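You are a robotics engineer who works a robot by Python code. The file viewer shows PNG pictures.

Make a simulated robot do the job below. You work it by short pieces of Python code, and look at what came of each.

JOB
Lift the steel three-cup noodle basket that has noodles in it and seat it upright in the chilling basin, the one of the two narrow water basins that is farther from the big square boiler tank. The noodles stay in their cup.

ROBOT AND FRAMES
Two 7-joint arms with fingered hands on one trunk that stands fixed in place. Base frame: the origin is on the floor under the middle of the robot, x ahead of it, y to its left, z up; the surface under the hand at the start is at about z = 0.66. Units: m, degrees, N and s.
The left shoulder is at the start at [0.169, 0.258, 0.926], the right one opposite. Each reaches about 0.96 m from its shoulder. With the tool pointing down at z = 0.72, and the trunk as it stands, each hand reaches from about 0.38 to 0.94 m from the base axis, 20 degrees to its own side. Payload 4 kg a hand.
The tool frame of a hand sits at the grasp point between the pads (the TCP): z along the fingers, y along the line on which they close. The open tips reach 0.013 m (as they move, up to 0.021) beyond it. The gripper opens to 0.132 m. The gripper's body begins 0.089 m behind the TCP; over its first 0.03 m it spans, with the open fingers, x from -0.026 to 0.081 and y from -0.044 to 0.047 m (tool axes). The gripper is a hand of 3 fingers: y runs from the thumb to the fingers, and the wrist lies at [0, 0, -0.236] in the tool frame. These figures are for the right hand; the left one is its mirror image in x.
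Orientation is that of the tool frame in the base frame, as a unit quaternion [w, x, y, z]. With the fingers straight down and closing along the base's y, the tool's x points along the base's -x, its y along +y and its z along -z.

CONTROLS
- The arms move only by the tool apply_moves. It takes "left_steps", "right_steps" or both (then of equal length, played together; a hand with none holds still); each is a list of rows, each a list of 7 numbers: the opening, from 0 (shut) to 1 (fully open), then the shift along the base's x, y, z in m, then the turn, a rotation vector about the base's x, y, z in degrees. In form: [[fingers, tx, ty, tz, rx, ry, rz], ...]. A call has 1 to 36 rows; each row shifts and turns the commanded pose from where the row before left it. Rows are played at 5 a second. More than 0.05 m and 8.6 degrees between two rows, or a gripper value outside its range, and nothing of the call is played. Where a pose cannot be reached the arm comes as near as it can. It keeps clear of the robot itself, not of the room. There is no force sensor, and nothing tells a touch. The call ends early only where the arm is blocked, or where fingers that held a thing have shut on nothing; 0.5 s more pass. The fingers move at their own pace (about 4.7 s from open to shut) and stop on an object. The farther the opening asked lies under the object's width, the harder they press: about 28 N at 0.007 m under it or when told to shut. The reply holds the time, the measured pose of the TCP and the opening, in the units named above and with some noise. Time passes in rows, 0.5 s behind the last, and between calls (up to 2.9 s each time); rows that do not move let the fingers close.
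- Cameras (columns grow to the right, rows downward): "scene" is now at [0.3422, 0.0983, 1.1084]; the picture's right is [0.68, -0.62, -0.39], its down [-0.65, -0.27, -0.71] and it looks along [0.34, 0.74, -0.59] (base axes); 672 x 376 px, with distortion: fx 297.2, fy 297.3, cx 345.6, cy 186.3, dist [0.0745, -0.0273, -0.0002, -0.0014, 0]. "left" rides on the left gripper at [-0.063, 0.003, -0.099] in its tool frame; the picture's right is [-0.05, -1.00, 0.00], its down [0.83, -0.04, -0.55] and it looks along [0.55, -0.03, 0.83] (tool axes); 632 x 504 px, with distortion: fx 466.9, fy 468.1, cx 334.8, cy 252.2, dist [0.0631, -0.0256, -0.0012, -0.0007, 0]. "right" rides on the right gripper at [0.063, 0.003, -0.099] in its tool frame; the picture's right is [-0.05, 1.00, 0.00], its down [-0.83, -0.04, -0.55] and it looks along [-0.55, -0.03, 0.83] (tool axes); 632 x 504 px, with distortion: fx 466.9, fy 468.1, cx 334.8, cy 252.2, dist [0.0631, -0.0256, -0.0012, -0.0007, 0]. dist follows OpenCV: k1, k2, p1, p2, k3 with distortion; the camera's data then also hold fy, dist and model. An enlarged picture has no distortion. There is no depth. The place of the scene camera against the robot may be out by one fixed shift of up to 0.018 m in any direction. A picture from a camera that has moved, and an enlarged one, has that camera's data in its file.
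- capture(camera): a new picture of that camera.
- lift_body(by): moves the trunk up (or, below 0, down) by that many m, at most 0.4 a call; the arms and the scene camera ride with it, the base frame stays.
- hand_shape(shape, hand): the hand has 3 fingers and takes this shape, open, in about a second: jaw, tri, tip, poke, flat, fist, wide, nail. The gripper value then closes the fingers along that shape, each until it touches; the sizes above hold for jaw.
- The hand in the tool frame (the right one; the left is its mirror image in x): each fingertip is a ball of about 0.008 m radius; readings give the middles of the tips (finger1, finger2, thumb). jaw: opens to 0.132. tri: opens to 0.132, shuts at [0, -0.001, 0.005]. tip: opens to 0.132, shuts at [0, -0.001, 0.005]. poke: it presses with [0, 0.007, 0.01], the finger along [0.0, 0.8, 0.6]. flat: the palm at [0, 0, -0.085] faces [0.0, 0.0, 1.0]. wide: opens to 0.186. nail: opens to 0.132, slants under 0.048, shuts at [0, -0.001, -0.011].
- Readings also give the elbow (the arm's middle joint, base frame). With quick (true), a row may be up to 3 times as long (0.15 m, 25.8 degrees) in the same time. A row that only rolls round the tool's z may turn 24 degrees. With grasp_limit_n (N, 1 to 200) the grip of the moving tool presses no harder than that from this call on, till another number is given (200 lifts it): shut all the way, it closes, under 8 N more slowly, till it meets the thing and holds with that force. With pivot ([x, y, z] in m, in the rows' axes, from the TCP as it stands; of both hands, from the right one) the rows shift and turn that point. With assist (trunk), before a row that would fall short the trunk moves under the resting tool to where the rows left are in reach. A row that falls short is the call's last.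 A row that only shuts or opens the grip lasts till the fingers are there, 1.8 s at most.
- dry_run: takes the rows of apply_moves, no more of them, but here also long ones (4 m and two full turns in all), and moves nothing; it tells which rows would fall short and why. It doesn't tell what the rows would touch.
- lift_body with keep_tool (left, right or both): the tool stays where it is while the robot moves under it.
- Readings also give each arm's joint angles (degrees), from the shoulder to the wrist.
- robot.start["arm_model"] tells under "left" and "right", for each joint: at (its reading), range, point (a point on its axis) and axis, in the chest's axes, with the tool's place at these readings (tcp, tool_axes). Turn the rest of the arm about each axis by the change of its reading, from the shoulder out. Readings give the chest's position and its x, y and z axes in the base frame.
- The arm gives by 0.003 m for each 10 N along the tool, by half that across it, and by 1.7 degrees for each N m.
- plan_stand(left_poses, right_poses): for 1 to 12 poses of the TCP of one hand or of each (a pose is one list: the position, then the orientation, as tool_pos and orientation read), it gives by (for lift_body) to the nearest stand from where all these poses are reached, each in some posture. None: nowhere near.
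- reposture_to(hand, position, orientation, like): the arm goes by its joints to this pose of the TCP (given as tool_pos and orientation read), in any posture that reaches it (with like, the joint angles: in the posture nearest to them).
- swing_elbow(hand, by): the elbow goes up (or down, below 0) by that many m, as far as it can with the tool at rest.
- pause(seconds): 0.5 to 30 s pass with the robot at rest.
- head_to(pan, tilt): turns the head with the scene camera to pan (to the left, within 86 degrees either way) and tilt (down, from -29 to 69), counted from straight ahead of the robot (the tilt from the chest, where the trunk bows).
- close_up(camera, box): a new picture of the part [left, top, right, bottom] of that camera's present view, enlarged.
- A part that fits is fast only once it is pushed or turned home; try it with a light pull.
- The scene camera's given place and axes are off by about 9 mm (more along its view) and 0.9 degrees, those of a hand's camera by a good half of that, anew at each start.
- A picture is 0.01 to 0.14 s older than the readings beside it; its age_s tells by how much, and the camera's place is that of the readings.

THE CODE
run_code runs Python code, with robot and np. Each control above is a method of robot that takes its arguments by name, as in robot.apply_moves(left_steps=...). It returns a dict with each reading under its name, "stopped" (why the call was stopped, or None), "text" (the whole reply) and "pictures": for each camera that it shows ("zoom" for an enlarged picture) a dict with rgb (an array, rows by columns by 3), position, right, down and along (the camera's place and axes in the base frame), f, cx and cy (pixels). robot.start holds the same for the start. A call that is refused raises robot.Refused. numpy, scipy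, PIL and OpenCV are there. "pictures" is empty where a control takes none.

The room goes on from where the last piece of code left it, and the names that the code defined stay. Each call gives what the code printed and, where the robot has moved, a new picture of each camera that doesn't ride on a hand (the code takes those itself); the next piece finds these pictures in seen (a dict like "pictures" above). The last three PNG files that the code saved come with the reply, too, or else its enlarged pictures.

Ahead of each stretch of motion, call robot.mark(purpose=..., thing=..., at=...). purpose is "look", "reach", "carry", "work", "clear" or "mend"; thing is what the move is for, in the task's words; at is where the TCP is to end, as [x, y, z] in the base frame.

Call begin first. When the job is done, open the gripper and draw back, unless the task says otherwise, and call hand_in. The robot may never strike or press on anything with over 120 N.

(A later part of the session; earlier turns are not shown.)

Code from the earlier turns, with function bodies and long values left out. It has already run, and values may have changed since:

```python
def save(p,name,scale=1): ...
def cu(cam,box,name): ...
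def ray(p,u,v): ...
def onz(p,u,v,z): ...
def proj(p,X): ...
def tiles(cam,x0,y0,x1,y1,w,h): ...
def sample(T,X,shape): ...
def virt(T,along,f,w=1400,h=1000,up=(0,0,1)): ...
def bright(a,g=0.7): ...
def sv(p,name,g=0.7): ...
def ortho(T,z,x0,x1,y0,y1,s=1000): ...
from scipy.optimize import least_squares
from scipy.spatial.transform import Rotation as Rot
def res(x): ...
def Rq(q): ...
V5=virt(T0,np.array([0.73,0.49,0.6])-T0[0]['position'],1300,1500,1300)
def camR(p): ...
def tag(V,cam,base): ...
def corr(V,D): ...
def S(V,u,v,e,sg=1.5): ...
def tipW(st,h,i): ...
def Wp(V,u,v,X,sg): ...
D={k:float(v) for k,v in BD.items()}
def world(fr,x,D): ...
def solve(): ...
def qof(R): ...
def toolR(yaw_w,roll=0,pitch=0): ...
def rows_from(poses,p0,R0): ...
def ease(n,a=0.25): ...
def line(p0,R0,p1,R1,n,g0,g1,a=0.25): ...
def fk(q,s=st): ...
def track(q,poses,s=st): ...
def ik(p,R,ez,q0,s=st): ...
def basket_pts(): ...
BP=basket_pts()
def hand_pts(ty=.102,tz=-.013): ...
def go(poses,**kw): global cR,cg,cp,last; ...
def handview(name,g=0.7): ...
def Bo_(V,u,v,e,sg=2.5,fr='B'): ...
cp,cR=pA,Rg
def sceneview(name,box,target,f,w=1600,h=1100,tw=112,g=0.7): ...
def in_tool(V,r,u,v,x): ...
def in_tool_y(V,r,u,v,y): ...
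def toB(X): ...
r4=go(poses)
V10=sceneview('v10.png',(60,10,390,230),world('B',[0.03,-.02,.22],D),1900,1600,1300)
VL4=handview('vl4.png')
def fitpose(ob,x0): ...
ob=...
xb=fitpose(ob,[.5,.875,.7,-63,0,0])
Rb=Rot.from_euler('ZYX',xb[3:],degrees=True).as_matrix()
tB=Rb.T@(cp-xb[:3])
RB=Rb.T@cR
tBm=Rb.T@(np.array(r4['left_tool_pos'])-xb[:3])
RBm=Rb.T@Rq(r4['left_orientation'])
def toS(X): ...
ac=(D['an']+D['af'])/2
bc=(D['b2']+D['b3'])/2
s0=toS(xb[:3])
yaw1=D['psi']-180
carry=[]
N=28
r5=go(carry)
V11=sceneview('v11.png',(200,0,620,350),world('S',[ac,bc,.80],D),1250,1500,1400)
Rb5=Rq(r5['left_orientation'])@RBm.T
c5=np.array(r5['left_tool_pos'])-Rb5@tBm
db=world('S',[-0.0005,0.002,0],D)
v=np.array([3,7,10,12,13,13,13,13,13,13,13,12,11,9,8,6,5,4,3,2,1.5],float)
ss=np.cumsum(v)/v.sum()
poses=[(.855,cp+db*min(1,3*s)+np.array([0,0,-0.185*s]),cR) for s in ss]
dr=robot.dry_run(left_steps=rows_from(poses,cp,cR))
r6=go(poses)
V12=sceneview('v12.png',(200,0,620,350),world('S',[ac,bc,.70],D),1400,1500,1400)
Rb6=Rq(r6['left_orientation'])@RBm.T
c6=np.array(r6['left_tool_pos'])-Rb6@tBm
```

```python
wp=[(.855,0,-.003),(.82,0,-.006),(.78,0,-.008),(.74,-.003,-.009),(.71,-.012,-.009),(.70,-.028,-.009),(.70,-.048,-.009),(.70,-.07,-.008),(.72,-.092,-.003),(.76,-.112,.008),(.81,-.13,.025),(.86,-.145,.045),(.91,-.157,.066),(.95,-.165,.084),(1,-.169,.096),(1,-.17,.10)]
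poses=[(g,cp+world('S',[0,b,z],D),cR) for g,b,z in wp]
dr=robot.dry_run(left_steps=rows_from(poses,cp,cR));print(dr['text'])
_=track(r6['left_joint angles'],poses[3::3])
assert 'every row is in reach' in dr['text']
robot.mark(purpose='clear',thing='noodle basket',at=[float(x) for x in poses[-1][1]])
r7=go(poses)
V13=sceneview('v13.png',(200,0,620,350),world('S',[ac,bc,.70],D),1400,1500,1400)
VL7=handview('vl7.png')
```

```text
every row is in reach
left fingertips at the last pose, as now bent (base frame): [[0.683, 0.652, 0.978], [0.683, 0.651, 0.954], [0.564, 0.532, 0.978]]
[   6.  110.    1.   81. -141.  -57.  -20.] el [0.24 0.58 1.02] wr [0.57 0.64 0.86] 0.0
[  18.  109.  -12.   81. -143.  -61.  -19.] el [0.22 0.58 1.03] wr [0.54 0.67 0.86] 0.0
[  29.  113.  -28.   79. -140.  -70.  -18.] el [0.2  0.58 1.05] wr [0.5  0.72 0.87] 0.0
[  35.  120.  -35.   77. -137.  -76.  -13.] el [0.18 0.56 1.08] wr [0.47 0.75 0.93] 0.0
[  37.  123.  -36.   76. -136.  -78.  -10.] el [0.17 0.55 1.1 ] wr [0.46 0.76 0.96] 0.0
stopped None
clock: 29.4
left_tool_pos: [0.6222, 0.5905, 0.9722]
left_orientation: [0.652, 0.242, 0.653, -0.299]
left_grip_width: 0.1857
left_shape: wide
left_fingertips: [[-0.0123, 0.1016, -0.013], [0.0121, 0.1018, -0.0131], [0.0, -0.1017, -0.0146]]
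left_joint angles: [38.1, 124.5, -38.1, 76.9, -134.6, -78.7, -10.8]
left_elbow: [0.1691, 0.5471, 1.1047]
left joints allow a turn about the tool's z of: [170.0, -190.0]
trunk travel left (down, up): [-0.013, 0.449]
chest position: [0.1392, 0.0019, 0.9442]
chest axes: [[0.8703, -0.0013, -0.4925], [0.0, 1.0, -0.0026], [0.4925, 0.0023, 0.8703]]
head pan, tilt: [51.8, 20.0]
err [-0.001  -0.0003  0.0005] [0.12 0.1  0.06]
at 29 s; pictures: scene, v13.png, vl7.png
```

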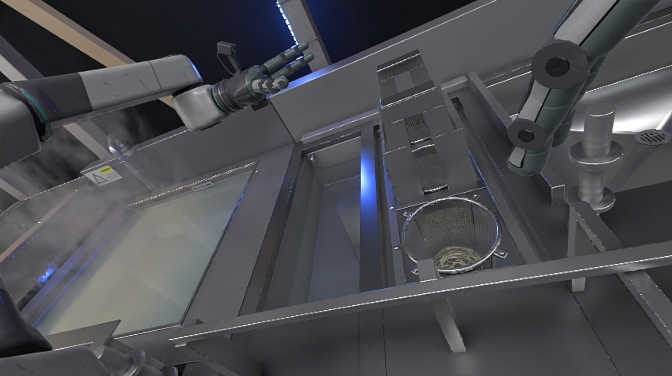

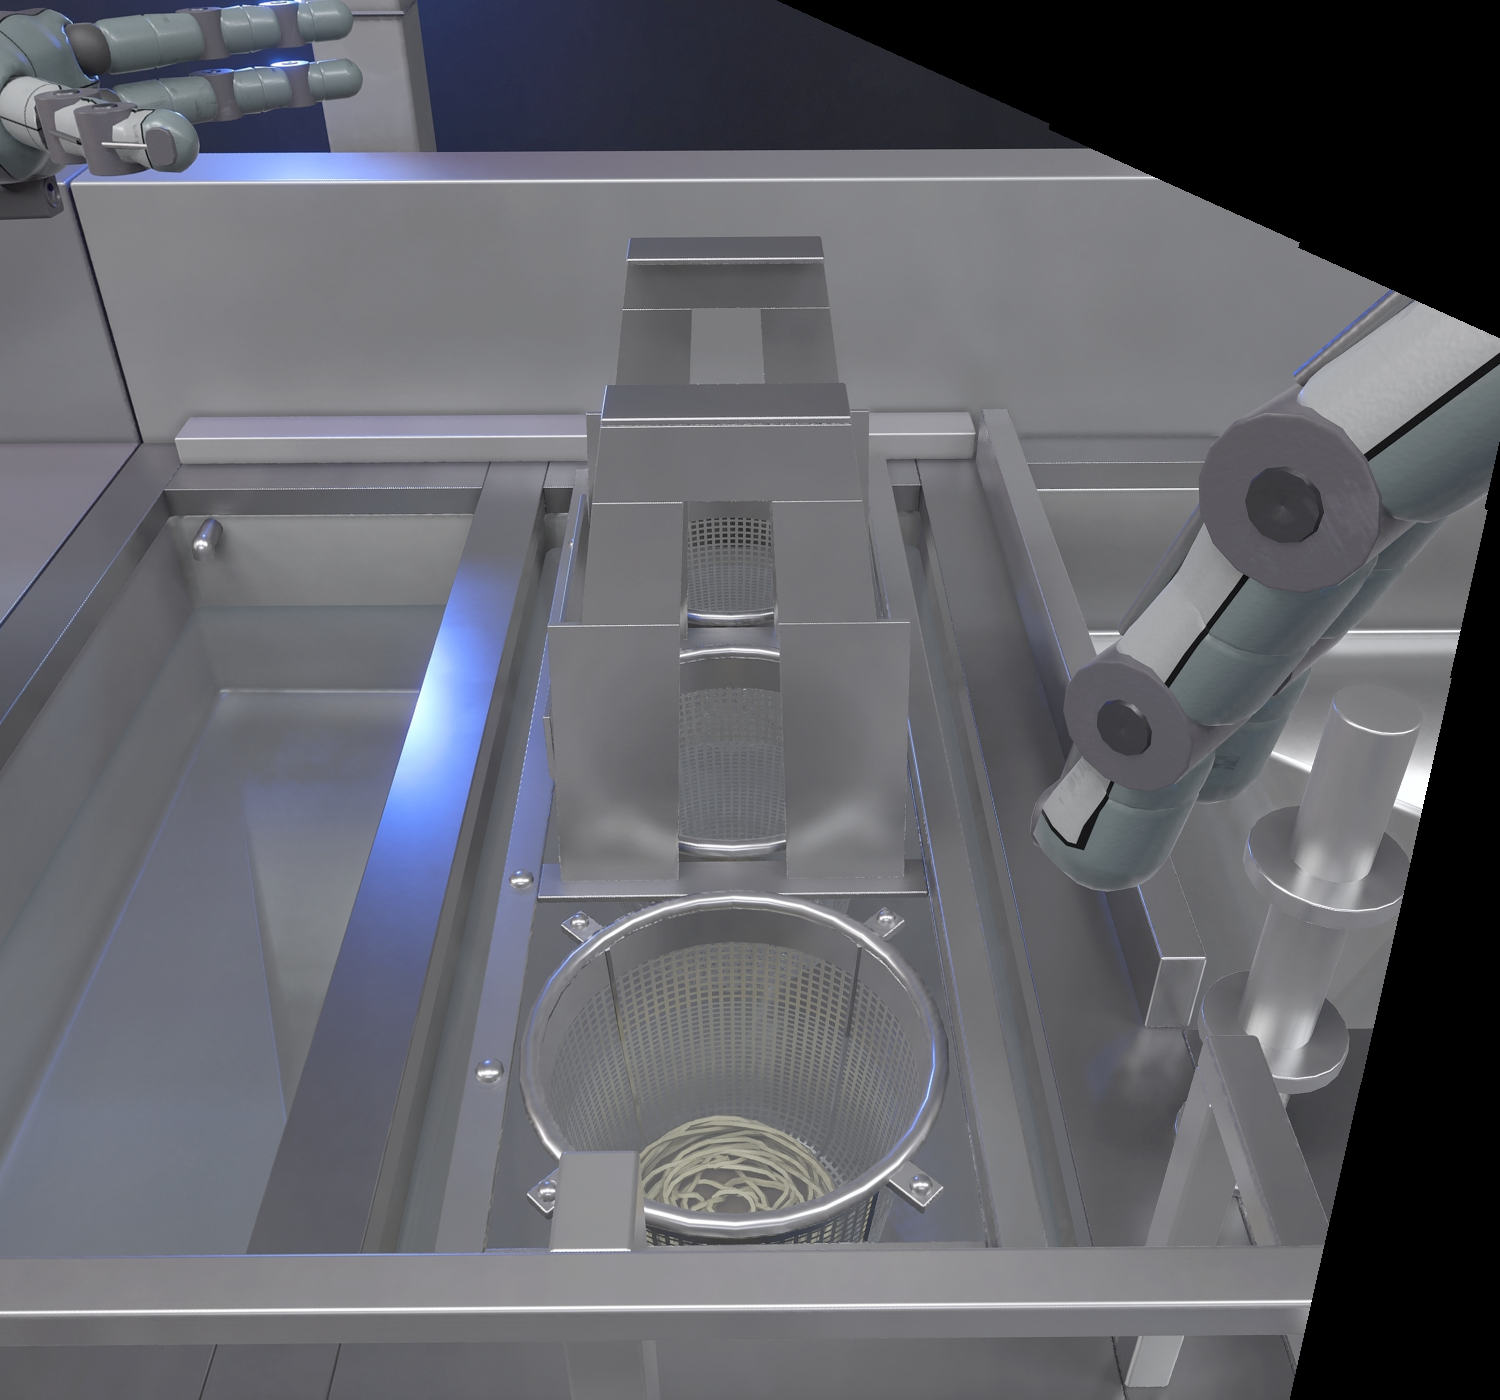

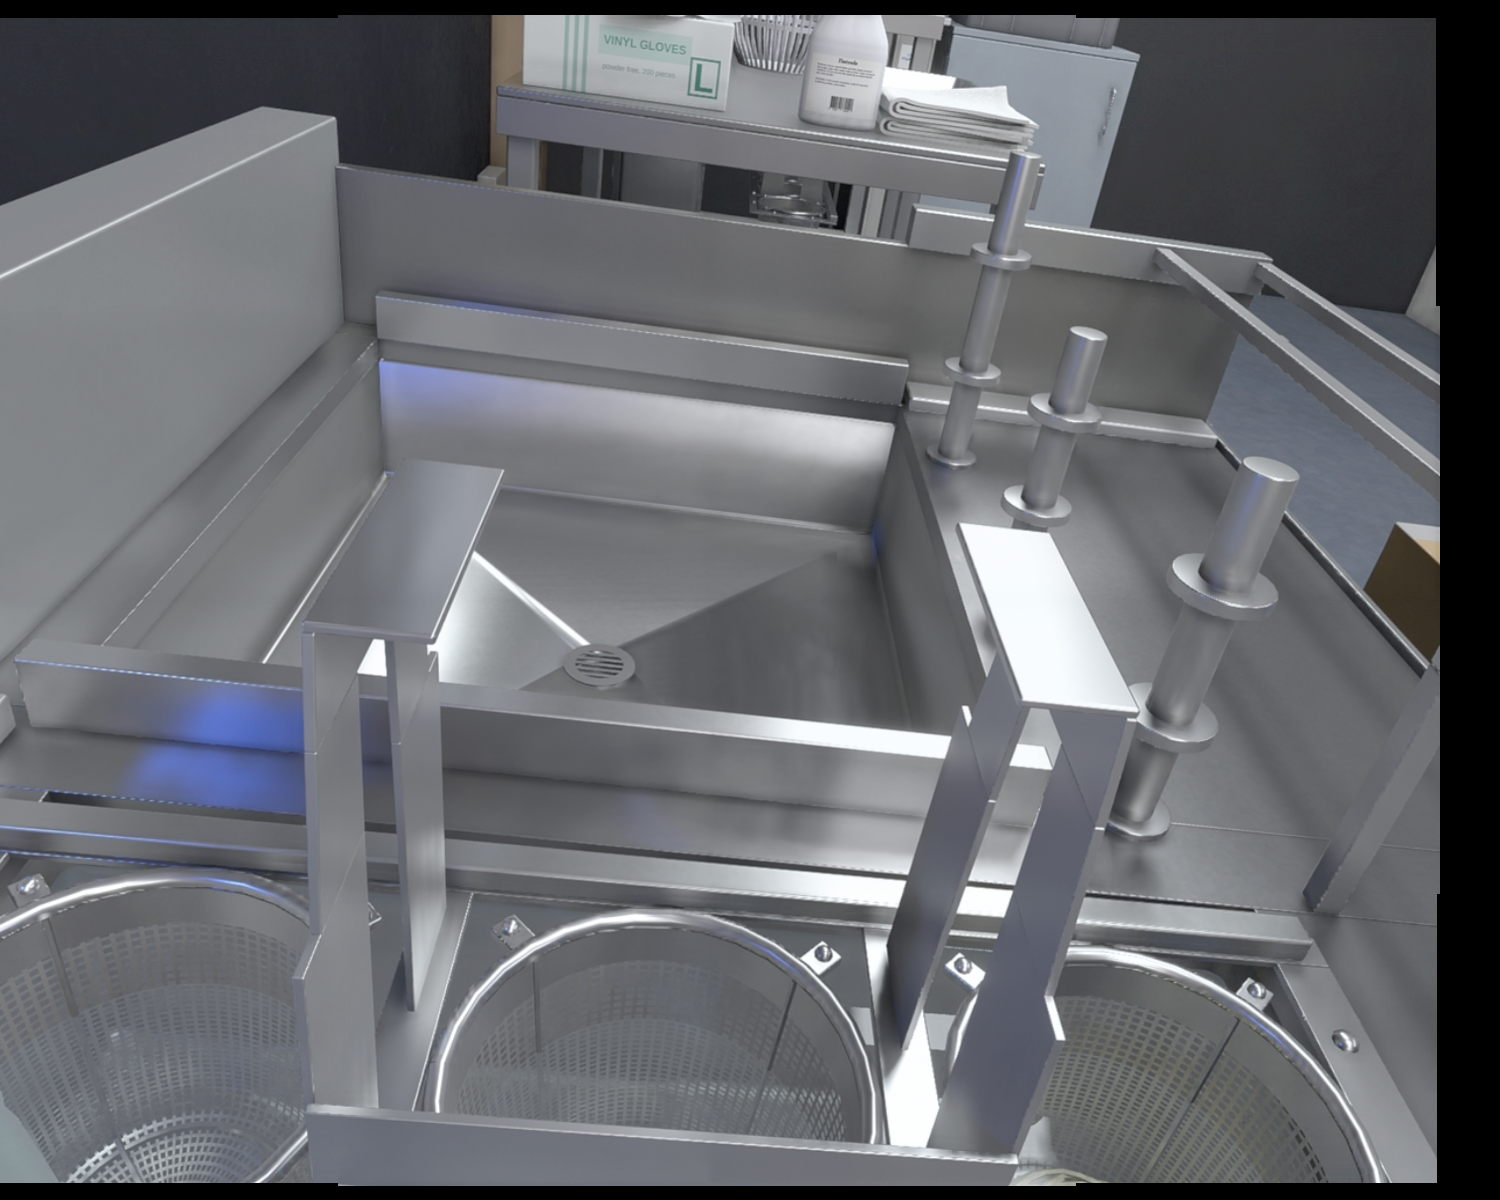

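```python
ob=[(V13,549,626,'p+t,-w1,h1'),(V13,909,623,'p+t,w1,h1'),(V13,548,1192,'s+q,-q,hr'),(V13,922,1184,'s+q,q,hr'),(V13,581,921,'s-q,-q,hr'),(V13,886,917,'s-q,q,hr'),(V13,630,238,'-p-t,-w4,h3'),(V13,821,237,'-p-t,w4,h3'),
(VL7,503,469,'-p+fl,w4,h3'),(VL7,433,638,'-p+fl,-w4,h3'),(VL7,958,523,'p-fl,w4,h3'),(VL7,1023,701,'p-fl,-w4,h3'),(VL7,1256,990,'s+q,q,hr'),(VL7,31,886,'-s-q,q,hr')]
xf=fitpose(ob,[.73,.48,.51,-135,0,0]);print(toS(xf[:3]),'basin centre',ac,bc,'frame top above rim',xf[2]+D['hf']-D['zc'])
```

```text
pose [ 7.325000e-01  4.823000e-01  5.069000e-01 -1.347467e+02 -4.670000e-02
  3.309000e-01] max res 3.6
[0.85921779 0.17556219 0.50689939] basin centre 0.8599077988062656 0.1734592239042422 frame top above rim 0.0015824518496488915
at 29 s; pictures: none, as the robot has not moved
```

Request:
hand_in()

```text
Handed in.
```

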